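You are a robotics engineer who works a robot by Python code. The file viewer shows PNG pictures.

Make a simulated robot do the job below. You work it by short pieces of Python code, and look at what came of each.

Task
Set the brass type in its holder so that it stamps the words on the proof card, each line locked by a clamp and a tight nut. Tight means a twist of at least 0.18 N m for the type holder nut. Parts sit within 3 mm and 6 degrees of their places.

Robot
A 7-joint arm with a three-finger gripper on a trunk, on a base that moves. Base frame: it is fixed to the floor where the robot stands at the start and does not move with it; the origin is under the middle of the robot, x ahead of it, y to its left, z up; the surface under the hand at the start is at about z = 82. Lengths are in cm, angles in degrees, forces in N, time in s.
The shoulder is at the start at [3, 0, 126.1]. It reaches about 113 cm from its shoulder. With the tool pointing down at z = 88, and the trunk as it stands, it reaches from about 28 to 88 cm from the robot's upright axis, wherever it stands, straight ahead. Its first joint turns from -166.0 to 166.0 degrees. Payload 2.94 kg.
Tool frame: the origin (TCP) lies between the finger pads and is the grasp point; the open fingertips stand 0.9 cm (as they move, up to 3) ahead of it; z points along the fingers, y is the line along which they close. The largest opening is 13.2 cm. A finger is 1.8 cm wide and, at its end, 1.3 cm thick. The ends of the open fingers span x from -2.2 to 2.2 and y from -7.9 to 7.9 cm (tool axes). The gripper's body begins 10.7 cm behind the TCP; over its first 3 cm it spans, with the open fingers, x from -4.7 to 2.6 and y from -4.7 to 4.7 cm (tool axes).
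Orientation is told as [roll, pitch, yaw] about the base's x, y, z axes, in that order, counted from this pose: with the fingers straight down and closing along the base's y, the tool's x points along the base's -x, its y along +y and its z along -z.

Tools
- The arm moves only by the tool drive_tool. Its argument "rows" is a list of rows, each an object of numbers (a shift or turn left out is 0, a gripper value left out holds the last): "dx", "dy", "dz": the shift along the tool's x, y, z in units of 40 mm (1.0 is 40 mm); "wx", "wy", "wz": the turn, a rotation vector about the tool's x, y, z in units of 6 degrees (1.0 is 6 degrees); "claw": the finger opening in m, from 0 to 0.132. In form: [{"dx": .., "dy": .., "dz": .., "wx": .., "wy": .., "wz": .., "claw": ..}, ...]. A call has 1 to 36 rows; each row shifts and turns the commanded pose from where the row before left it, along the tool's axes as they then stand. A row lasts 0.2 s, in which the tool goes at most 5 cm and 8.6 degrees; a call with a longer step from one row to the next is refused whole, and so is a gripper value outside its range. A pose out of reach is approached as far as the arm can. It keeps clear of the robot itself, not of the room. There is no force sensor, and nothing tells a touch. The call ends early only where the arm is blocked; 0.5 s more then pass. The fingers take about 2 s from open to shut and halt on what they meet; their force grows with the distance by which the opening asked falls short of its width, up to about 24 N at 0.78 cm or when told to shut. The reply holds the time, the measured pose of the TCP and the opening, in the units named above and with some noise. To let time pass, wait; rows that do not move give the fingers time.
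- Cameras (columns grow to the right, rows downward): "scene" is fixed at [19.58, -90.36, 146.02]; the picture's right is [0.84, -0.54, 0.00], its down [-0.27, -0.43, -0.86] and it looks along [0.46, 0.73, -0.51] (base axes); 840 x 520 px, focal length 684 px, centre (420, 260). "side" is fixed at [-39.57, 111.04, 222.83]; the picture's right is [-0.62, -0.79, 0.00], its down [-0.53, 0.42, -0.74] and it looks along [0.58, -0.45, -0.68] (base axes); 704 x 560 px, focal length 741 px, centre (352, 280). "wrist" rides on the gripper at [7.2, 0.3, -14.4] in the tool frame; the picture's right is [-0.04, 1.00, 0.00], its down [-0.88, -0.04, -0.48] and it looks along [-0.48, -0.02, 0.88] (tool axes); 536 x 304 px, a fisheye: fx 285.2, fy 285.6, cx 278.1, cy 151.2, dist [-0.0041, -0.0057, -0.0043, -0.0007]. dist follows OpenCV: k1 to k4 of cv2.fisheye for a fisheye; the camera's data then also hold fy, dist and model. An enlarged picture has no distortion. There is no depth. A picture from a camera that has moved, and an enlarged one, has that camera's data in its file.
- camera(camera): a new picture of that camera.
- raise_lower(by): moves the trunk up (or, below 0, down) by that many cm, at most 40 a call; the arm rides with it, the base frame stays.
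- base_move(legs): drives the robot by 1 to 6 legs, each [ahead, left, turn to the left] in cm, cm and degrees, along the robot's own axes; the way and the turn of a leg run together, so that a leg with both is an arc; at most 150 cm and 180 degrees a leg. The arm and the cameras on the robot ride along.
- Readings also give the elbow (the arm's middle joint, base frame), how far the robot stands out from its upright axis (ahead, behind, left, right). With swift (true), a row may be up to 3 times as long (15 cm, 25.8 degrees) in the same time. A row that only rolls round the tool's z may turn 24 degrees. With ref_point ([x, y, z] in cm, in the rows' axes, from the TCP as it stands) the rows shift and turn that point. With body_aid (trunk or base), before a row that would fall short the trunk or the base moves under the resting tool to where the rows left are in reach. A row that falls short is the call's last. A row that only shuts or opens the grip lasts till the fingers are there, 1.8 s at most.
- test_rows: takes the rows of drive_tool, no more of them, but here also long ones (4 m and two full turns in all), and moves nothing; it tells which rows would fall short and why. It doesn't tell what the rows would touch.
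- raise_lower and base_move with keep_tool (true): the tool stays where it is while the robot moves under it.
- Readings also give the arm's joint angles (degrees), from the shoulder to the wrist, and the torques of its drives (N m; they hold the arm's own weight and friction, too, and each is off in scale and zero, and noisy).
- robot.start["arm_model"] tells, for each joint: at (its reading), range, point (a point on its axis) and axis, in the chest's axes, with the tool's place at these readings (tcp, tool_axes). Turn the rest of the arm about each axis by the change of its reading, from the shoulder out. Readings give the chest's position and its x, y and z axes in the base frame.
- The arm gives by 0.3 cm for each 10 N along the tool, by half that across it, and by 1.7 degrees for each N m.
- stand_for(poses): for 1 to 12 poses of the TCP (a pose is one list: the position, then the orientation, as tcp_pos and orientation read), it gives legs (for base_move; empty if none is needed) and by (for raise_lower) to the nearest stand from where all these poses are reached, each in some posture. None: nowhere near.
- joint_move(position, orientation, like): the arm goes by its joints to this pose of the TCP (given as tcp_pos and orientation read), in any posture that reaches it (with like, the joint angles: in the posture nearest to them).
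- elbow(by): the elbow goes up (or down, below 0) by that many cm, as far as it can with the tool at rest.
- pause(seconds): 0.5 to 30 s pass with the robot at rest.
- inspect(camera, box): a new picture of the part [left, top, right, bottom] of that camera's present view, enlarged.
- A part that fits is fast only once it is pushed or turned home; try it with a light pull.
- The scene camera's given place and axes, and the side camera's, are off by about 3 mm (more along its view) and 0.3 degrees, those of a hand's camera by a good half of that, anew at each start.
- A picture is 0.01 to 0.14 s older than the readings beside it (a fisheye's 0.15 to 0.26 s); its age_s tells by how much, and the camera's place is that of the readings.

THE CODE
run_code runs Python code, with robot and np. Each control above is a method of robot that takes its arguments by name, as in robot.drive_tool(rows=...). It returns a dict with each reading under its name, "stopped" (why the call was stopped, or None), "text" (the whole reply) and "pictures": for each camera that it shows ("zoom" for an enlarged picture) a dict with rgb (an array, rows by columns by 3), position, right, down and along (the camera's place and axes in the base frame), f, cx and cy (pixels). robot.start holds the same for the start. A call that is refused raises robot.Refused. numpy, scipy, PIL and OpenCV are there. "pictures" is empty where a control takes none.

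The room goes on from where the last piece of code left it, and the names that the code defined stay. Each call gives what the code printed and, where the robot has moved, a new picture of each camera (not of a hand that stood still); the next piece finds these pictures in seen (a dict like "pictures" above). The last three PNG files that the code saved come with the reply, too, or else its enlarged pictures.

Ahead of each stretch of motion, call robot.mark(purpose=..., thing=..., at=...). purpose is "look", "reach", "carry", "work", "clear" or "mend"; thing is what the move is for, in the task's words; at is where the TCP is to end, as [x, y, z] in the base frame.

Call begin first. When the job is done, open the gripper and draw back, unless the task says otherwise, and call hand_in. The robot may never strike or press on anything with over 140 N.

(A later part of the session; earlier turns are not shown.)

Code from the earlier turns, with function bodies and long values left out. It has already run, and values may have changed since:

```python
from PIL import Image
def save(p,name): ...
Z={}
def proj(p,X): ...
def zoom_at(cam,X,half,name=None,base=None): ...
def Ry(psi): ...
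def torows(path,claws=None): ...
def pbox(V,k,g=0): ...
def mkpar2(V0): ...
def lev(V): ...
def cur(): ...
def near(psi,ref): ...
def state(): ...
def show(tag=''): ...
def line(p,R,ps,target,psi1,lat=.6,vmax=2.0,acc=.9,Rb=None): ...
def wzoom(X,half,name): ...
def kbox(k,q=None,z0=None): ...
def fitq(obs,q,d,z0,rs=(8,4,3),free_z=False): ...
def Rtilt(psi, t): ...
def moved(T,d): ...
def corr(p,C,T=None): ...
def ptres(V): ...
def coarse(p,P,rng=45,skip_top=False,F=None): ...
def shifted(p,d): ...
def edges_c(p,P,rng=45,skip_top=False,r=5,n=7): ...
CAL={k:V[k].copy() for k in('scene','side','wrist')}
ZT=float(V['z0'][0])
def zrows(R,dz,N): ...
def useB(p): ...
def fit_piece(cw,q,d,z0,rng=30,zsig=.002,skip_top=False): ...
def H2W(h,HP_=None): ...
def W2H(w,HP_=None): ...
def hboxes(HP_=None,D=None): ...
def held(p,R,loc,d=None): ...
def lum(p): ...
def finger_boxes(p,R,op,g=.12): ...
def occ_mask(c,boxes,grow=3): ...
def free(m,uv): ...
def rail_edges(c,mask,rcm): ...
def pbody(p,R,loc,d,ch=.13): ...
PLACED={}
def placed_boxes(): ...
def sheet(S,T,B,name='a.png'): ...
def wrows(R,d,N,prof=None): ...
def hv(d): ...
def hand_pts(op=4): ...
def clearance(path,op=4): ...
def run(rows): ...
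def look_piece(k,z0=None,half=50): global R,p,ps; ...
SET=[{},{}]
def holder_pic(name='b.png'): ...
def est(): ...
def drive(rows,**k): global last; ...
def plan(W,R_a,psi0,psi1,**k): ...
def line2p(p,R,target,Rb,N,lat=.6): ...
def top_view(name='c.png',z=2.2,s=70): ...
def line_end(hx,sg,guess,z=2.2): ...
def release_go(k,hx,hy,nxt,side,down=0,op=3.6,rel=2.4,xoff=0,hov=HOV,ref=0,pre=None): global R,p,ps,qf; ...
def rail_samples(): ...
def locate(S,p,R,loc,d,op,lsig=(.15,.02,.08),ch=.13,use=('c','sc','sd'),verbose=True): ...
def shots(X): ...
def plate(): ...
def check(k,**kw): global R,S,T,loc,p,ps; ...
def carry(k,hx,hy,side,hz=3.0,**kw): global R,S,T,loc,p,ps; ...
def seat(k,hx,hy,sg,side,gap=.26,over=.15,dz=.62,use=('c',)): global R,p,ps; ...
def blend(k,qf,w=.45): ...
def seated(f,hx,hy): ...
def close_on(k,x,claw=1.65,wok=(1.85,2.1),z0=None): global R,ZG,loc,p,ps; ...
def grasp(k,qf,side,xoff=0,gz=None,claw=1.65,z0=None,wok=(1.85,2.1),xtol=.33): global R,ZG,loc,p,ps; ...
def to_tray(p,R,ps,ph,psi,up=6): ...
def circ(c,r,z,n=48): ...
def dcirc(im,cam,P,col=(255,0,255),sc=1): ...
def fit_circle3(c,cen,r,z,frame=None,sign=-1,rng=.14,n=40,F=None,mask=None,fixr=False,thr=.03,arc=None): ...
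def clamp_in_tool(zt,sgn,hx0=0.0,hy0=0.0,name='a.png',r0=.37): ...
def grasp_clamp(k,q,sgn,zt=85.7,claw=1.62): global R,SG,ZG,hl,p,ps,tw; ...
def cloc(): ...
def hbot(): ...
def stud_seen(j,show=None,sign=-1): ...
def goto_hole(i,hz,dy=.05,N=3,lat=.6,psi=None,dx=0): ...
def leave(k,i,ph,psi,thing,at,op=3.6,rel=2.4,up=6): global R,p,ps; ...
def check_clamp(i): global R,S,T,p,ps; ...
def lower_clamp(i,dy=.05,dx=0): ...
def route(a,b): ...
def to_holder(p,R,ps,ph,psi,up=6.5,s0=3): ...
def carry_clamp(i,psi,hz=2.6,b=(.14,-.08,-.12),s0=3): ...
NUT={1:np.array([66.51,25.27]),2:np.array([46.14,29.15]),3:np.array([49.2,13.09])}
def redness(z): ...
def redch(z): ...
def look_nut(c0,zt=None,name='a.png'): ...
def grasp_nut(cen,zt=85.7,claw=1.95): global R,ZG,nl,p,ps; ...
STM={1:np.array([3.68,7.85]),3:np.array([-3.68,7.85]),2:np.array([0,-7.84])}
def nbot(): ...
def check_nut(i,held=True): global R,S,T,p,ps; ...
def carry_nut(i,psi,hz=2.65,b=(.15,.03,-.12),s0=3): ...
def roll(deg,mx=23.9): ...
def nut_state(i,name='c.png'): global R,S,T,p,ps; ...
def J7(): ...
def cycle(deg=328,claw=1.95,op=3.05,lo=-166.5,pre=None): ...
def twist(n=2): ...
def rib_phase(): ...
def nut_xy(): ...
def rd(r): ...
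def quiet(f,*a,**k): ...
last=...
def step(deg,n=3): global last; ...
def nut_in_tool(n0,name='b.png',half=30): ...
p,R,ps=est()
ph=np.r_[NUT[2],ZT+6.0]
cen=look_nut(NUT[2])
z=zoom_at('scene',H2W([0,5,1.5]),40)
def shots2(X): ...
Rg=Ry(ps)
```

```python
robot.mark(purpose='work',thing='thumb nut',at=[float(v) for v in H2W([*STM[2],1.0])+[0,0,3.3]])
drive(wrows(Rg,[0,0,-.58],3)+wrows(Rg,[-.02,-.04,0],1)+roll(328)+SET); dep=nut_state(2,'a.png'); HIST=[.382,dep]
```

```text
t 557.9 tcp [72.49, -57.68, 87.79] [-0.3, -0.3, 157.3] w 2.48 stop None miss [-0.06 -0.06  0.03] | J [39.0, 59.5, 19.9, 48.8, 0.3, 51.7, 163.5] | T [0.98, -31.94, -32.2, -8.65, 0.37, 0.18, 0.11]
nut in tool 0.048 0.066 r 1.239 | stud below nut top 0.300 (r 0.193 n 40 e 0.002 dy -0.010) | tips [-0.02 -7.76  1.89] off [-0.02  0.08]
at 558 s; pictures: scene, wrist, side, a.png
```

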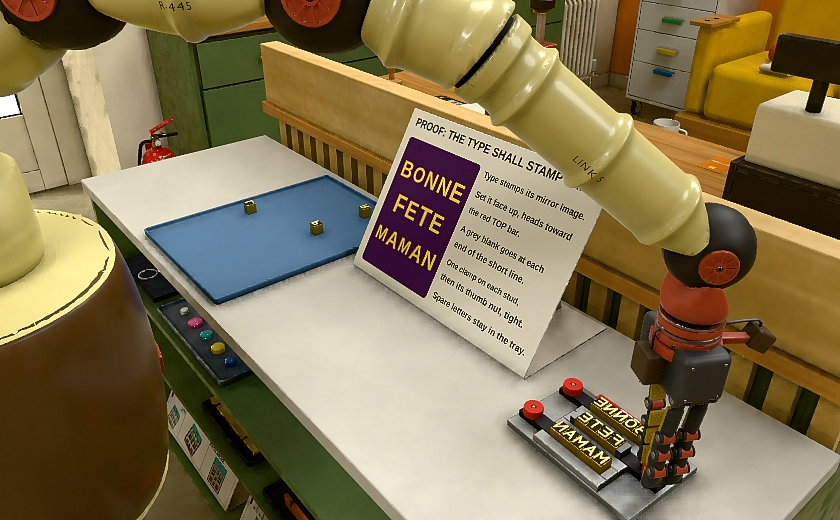

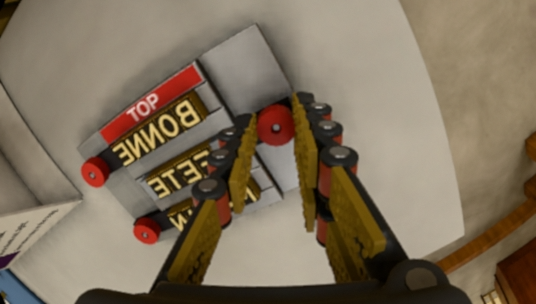

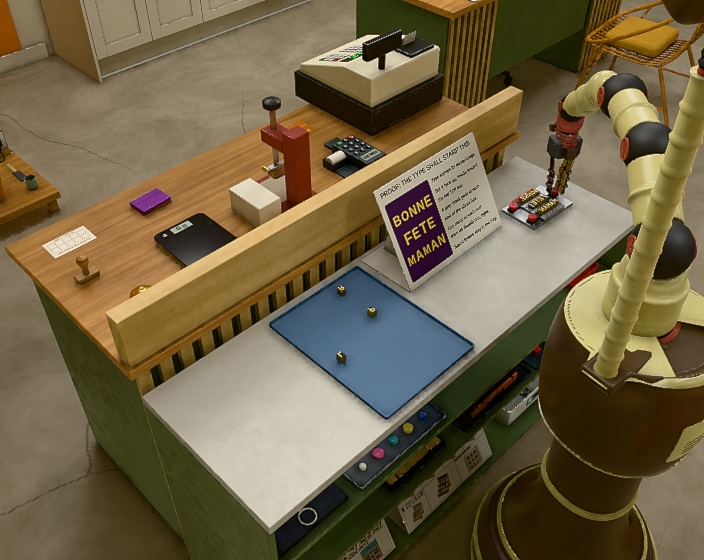

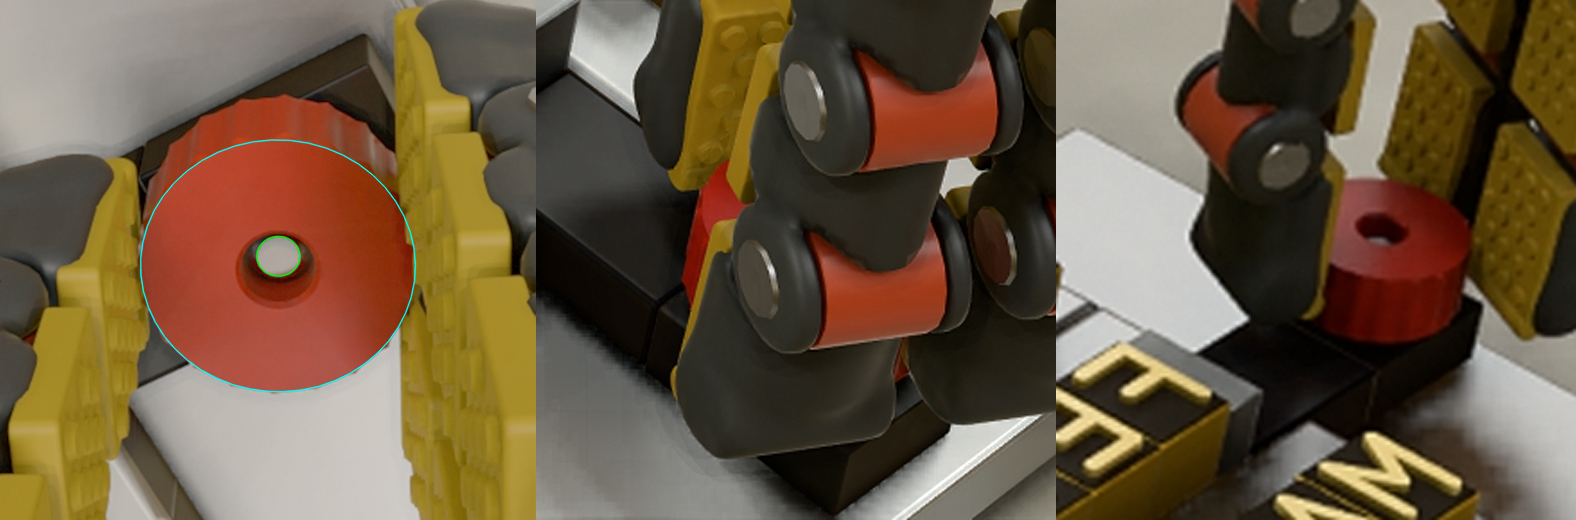

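```python
for k,dz in enumerate((.22,.12,.08)):
    cycle(deg=330,pre=[{'dz':dz/4}]); nl[2]+=.07-dz; dep=nut_state(2,'abc'[k]+'.png'); HIST.append(dep)
    if HIST[-2]-dep<.055 or last['stopped']: break
print(np.round(HIST,3))
```

```text
t 566.7 tcp [72.28, -57.69, 87.45] [0.0, -0.3, 157.3] w 2.39 stop None miss [-0.21 -0.01 -0.12] | J [38.9, 60.0, 19.4, 49.1, 0.0, 51.4, 163.8] | T [-1.82, -34.27, -36.55, -10.92, 0.9, -0.75, 0.11]
nut in tool 0.056 0.008 r 1.252 | stud below nut top 0.207 (r 0.198 n 40 e 0.002 dy -0.009) | tips [-0.12 -7.86  1.45] off [-0.12 -0.02]
t 575.3 tcp [72.52, -57.59, 87.31] [-0.3, -0.1, 157.8] w 2.43 stop None miss [ 0.24  0.1  -0.02] | J [39.0, 60.3, 19.0, 49.2, 0.4, 51.3, 163.1] | T [2.57, -32.58, -32.09, -8.76, -0.04, 0.35, 0.04]
nut in tool -0.045 0.050 r 1.245 | stud below nut top 0.119 (r 0.198 n 40 e 0.001 dy -0.005) | tips [ 0.02 -7.89  1.39] off [ 0.02 -0.05]
t 583.9 tcp [72.49, -57.66, 87.27] [-0.1, -0.2, 157.2] w 2.43 stop None miss [-0.03 -0.07  0.04] | J [38.9, 60.4, 19.0, 49.3, 0.1, 51.1, 163.8] | T [1.27, -34.25, -36.47, -11.6, 0.18, -0.65, 0.04]
nut in tool -0.004 0.072 r 1.249 | stud below nut top 0.022 (r 0.200 n 40 e 0.002 dy -0.002) | tips [-0.02 -7.83  1.25] off [-0.02  0.01]
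[0.38 0.3  0.21 0.12 0.02]
at 584 s; pictures: scene, wrist, side, a.png, b.png, c.png
```

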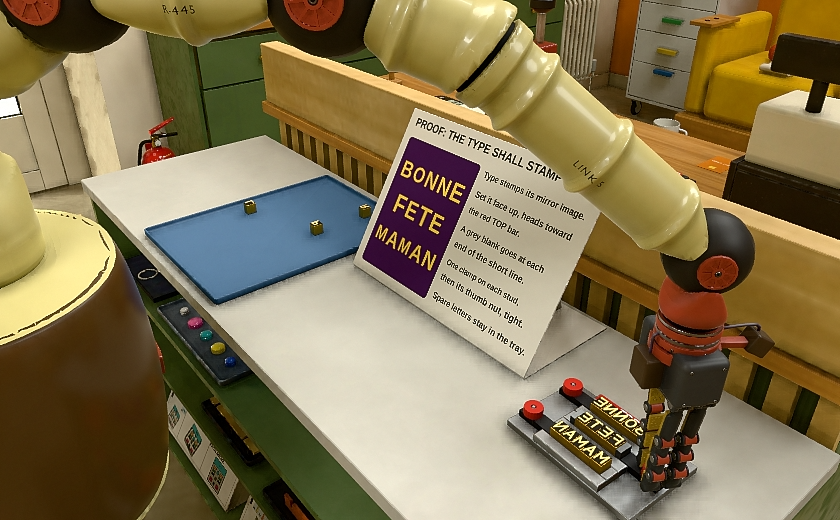

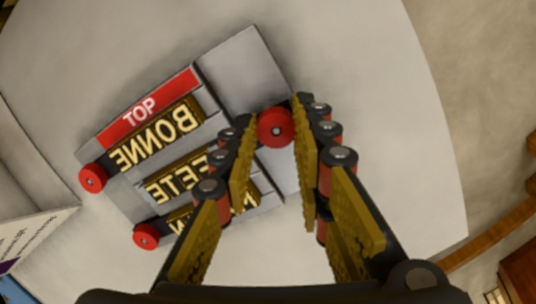

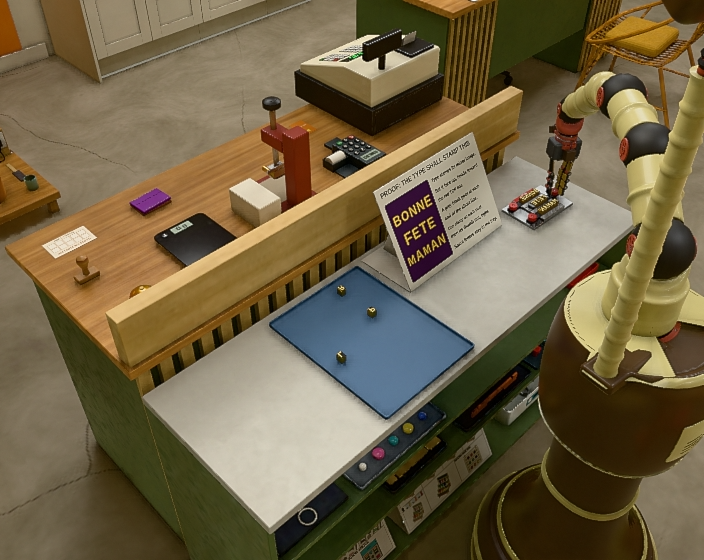

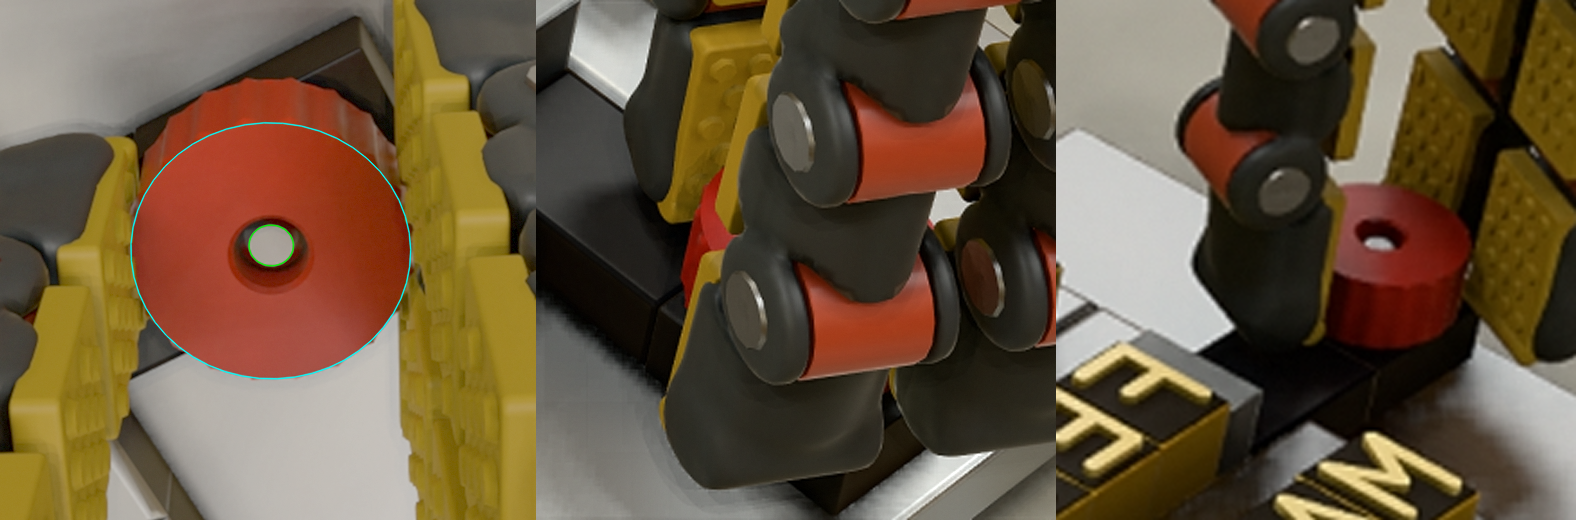

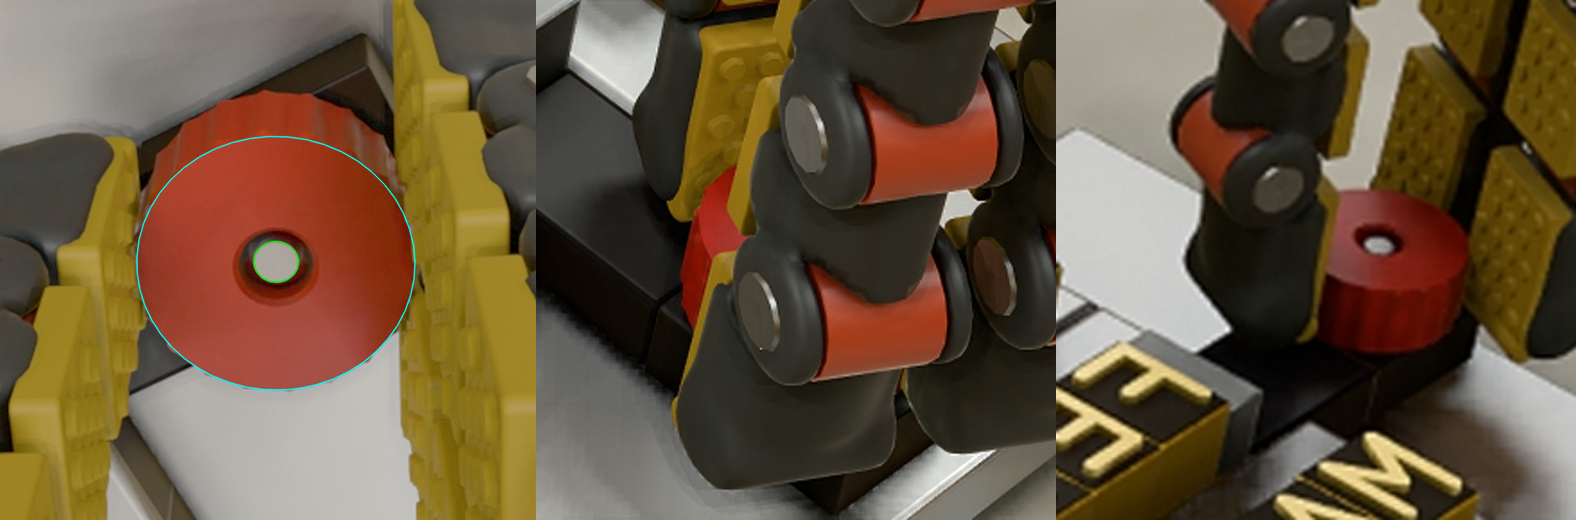

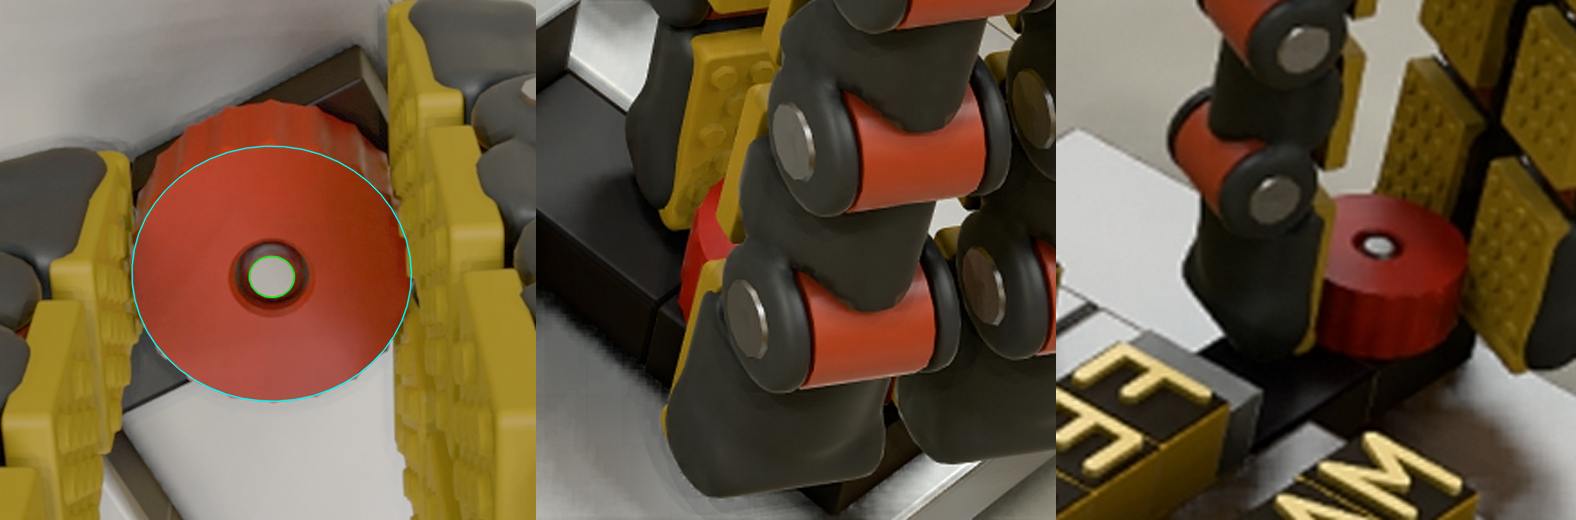

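```python
drive([{'claw':.0305}]+roll(-(J7()+120))+[{'claw':0.0}]+roll(105))
drive([{'wz':1.0}]*6+[{'wz':5/6}]*12+SET); a0=rib_phase(); dep=nut_state(2,'a.png')
```

```text
t 590.2 tcp [72.56, -57.74, 87.37] [-0.3, 0.2, -24.3] w 2.39 stop None miss [ 0.07 -0.08  0.1 ] | J [38.9, 60.2, 19.0, 49.5, -0.2, 51.0, -14.5] | T [-1.59, -32.34, -29.96, -7.55, 0.67, 1.09, 0.01]
t 594.2 tcp [72.31, -57.76, 87.3] [-0.3, 0.0, -119.8] w 2.43 stop None miss [-0.25 -0.02 -0.07] | J [39.0, 60.4, 18.9, 49.4, 0.1, 51.3, 80.8] | T [-1.27, -35.05, -35.86, -10.43, 0.82, -0.71, 0.25]
knurl in tool 3.6 (amp 0.012)  yaw -119.8  world mod 18: 9.8
nut in tool 0.064 0.069 r 1.240 | stud below nut top -0.016 (r 0.198 n 40 e 0.002 dy 0.001) | tips [-0.11 -7.94  1.36] off [-0.11 -0.1 ]
at 594 s; pictures: scene, wrist, side, a.png
```

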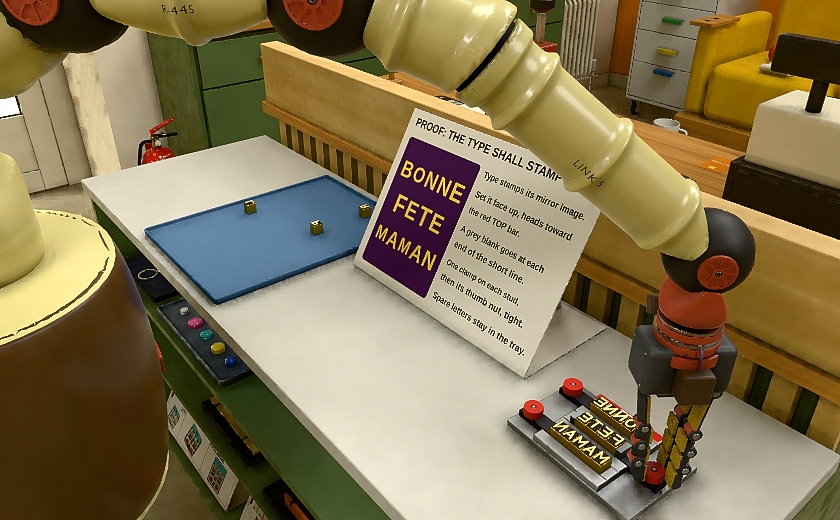

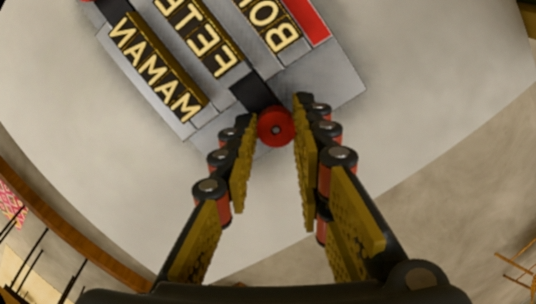

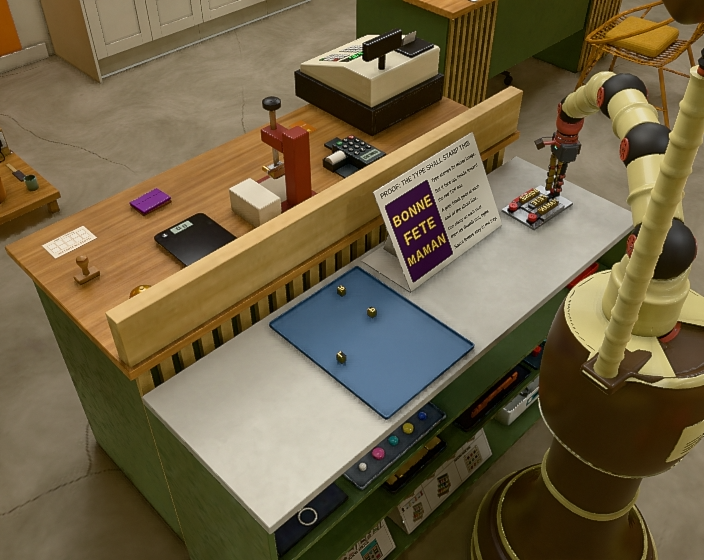

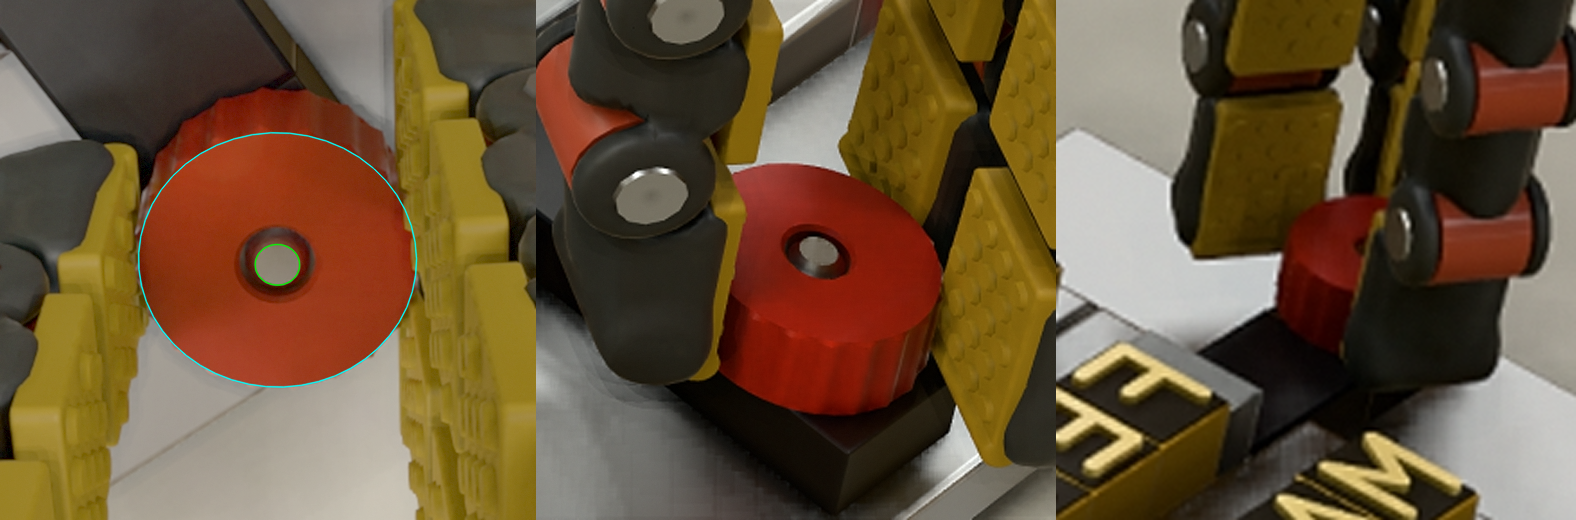

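```python
nl[2]+=.1
drive([{'wz':4.5/6}]*4+SET); a0=rib_phase(); print(nut_xy())
for k in range(5):
    tw_,a=step(5,2)
    if tw_>.22: break
```

```text
t 596.0 tcp [72.48, -57.61, 87.27] [-0.1, -0.1, -137.6] w 2.43 stop None miss [ 0.17  0.15 -0.03] | J [38.9, 60.0, 19.1, 49.7, 0.0, 50.8, 98.7] | T [2.57, -34.25, -34.46, -9.33, 0.04, 0.41, 0.2]
knurl in tool 3.8 (amp 0.012)  yaw -137.6  world mod 18: 10.2
[-0.08  0.04  1.25]
yaw -142.5 held twist 0.10 [0.24, 0.2, 0.2] w 2.38 knurl 10.2 nut [-0.12  0.02  1.25] z 87.3 T [  3.3 -34.2 -33.6  -9.2  -0.3   0.6]
yaw -147.5 held twist 0.22 [0.41, 0.21, 0.43] w 2.38 knurl 10.2 nut [-0.11 -0.01  1.25] z 87.32 T [  3.4 -34.1 -34.1  -9.1  -0.2   0.6]
yaw -152.6 held twist 0.32 [0.35, 0.38, 0.45] w 2.47 knurl 10.0 nut [-0.1  -0.    1.25] z 87.33 T [  2.7 -33.9 -32.8  -8.5  -0.1   0.9]
at 601 s; pictures: scene, wrist, side, 1445_zoom.png, 1450_zoom.png, 1451_zoom.png
```

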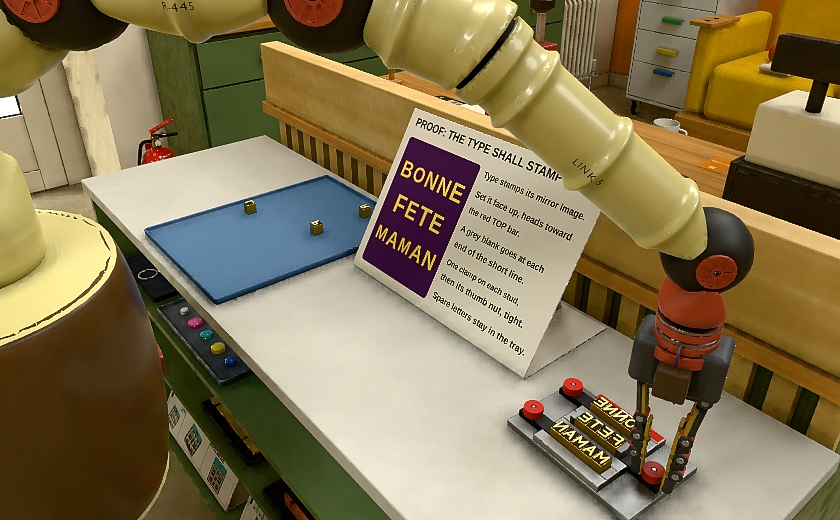

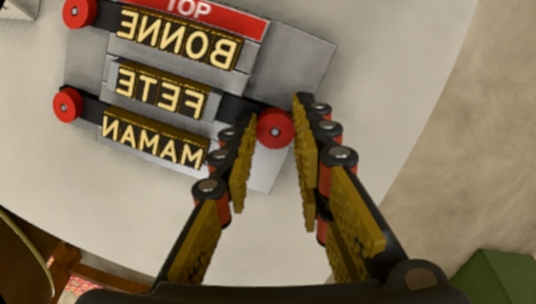

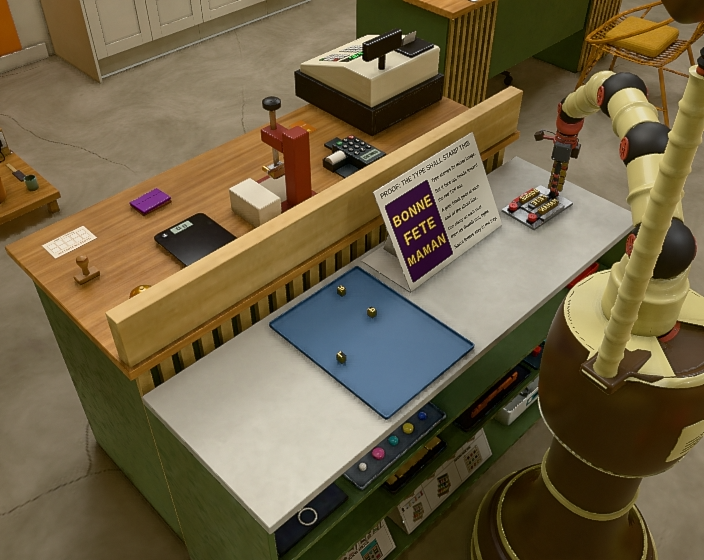

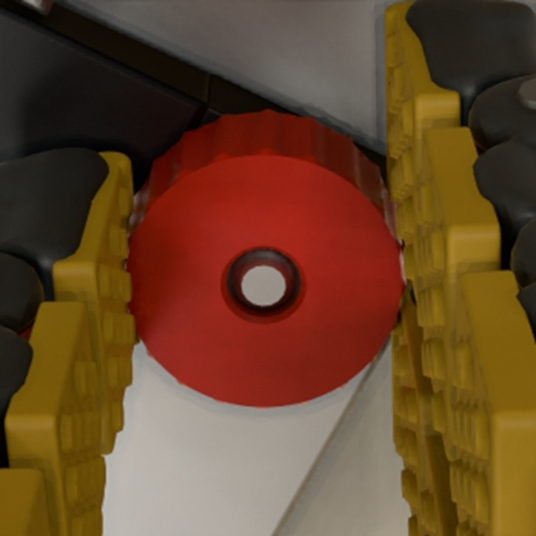

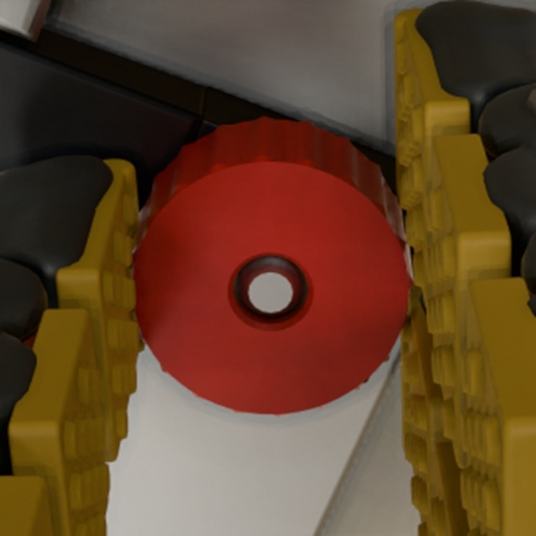

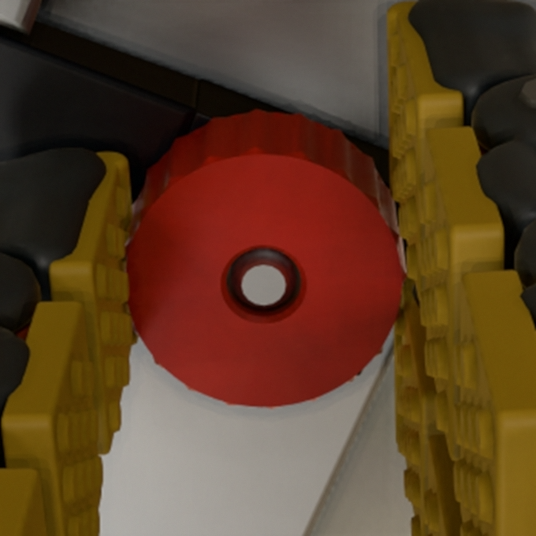

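```python
p,R,ps=est(); end=np.array([62,-46,102.])
robot.mark(purpose='clear',thing='thumb nut',at=[float(v) for v in end])
drive([{'claw':.0305}]); p,R,ps=est()
path=plan([p,p+[0,0,9],end],R,ps,ps,rad=[6],s0=2,s1=2); print(len(path),clearance(path,7))
run(torows(path,{4:7.0})+SET); p,R,ps=est()
top_view('a.png')
z=zoom_at('scene',H2W([0,0,1]),62); save(z,'b.png')
w=wzoom(H2W([0,0,1.5]),105,'t'); z2=zoom_at('side',np.array([64,24,83]),85)
Image.fromarray(np.hstack([np.array(w['rgb']),np.array(z2['rgb'])[:536]])).save('c.png')
```

```text
t 602.5 tcp [72.53, -57.61, 87.48] [0.0, 0.3, -153.1] w 3.08 stop None miss [-0.03  0.06  0.15] | J [38.9, 60.0, 19.1, 49.7, 0.4, 50.8, 113.9] | T [0.64, -33.05, -33.76, -9.9, -0.09, -0.23, 0.16]
13 (18.1, 14.6)
t 605.4 tcp [62.15, -46.04, 101.79] [-0.2, 0.1, -153.1] w 6.97 stop None miss [ 0.13 -0.07 -0.25] | J [36.7, 25.2, 29.2, 81.8, 0.4, 43.6, 116.1] | T [1.64, -24.24, -30.91, -8.26, 0.23, -0.18, 0.08]
at 605 s; pictures: scene, wrist, side, a.png, b.png, c.png
```

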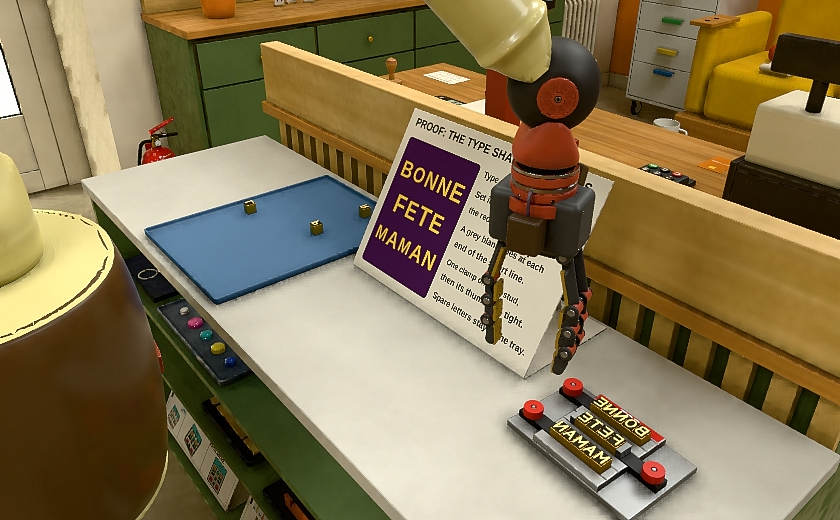

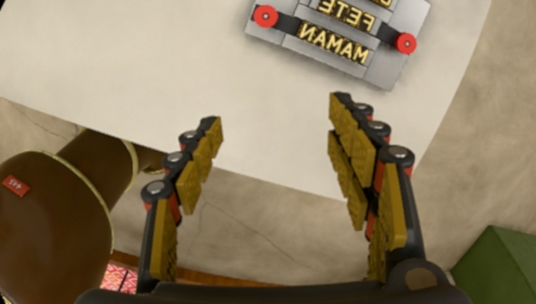

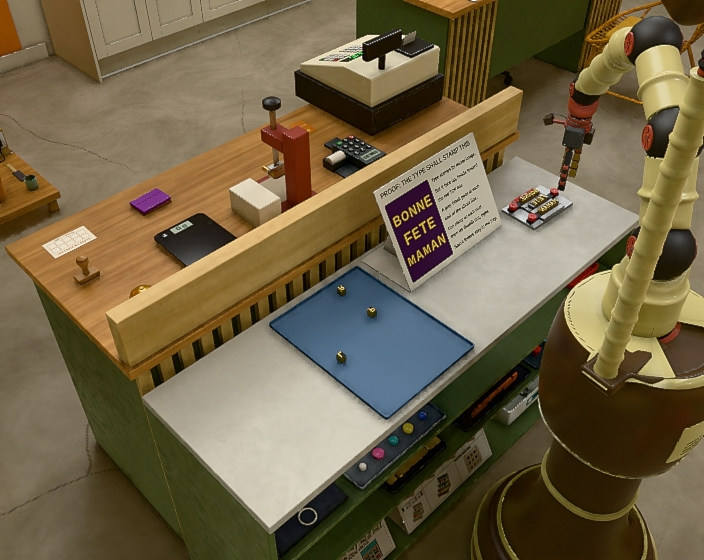

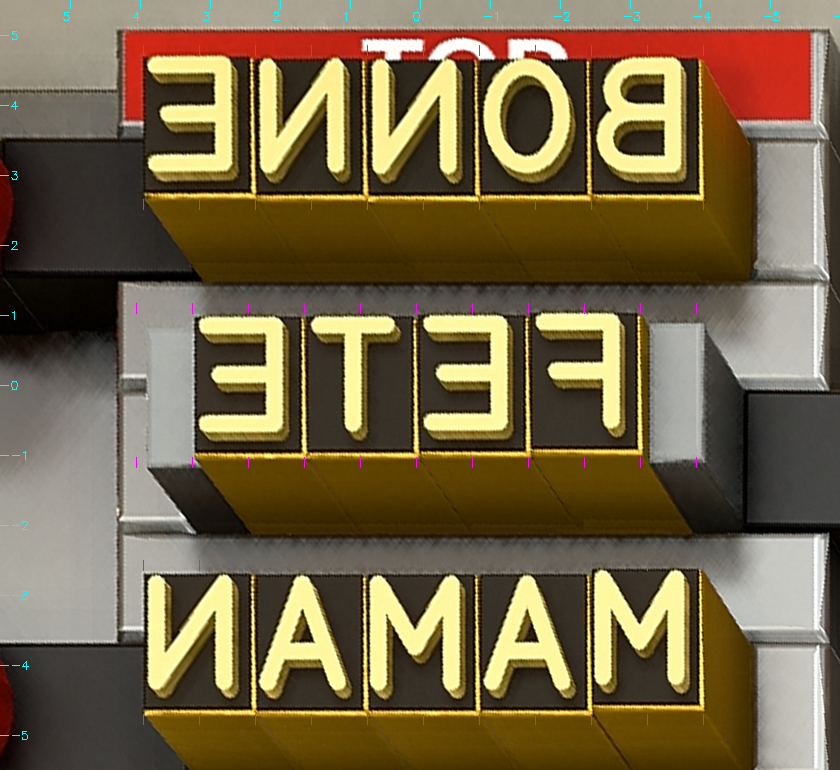

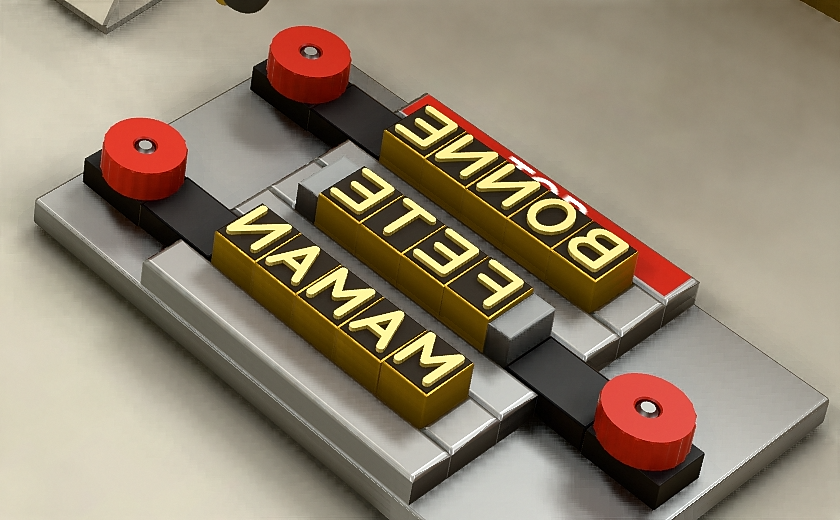

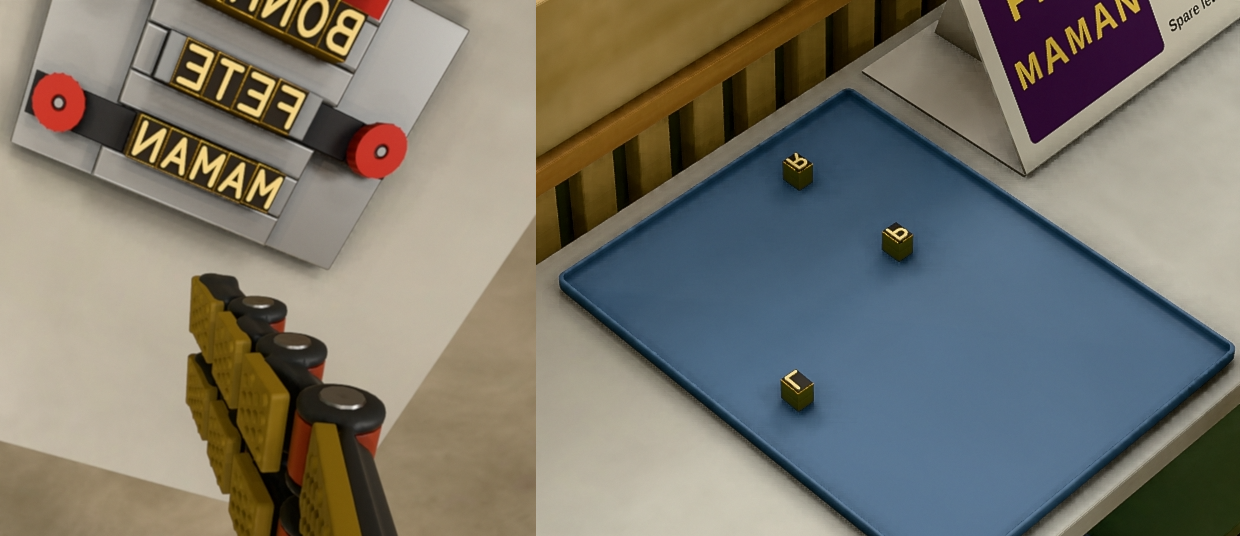

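Request:
hand_in()

```text
Handed in.
```

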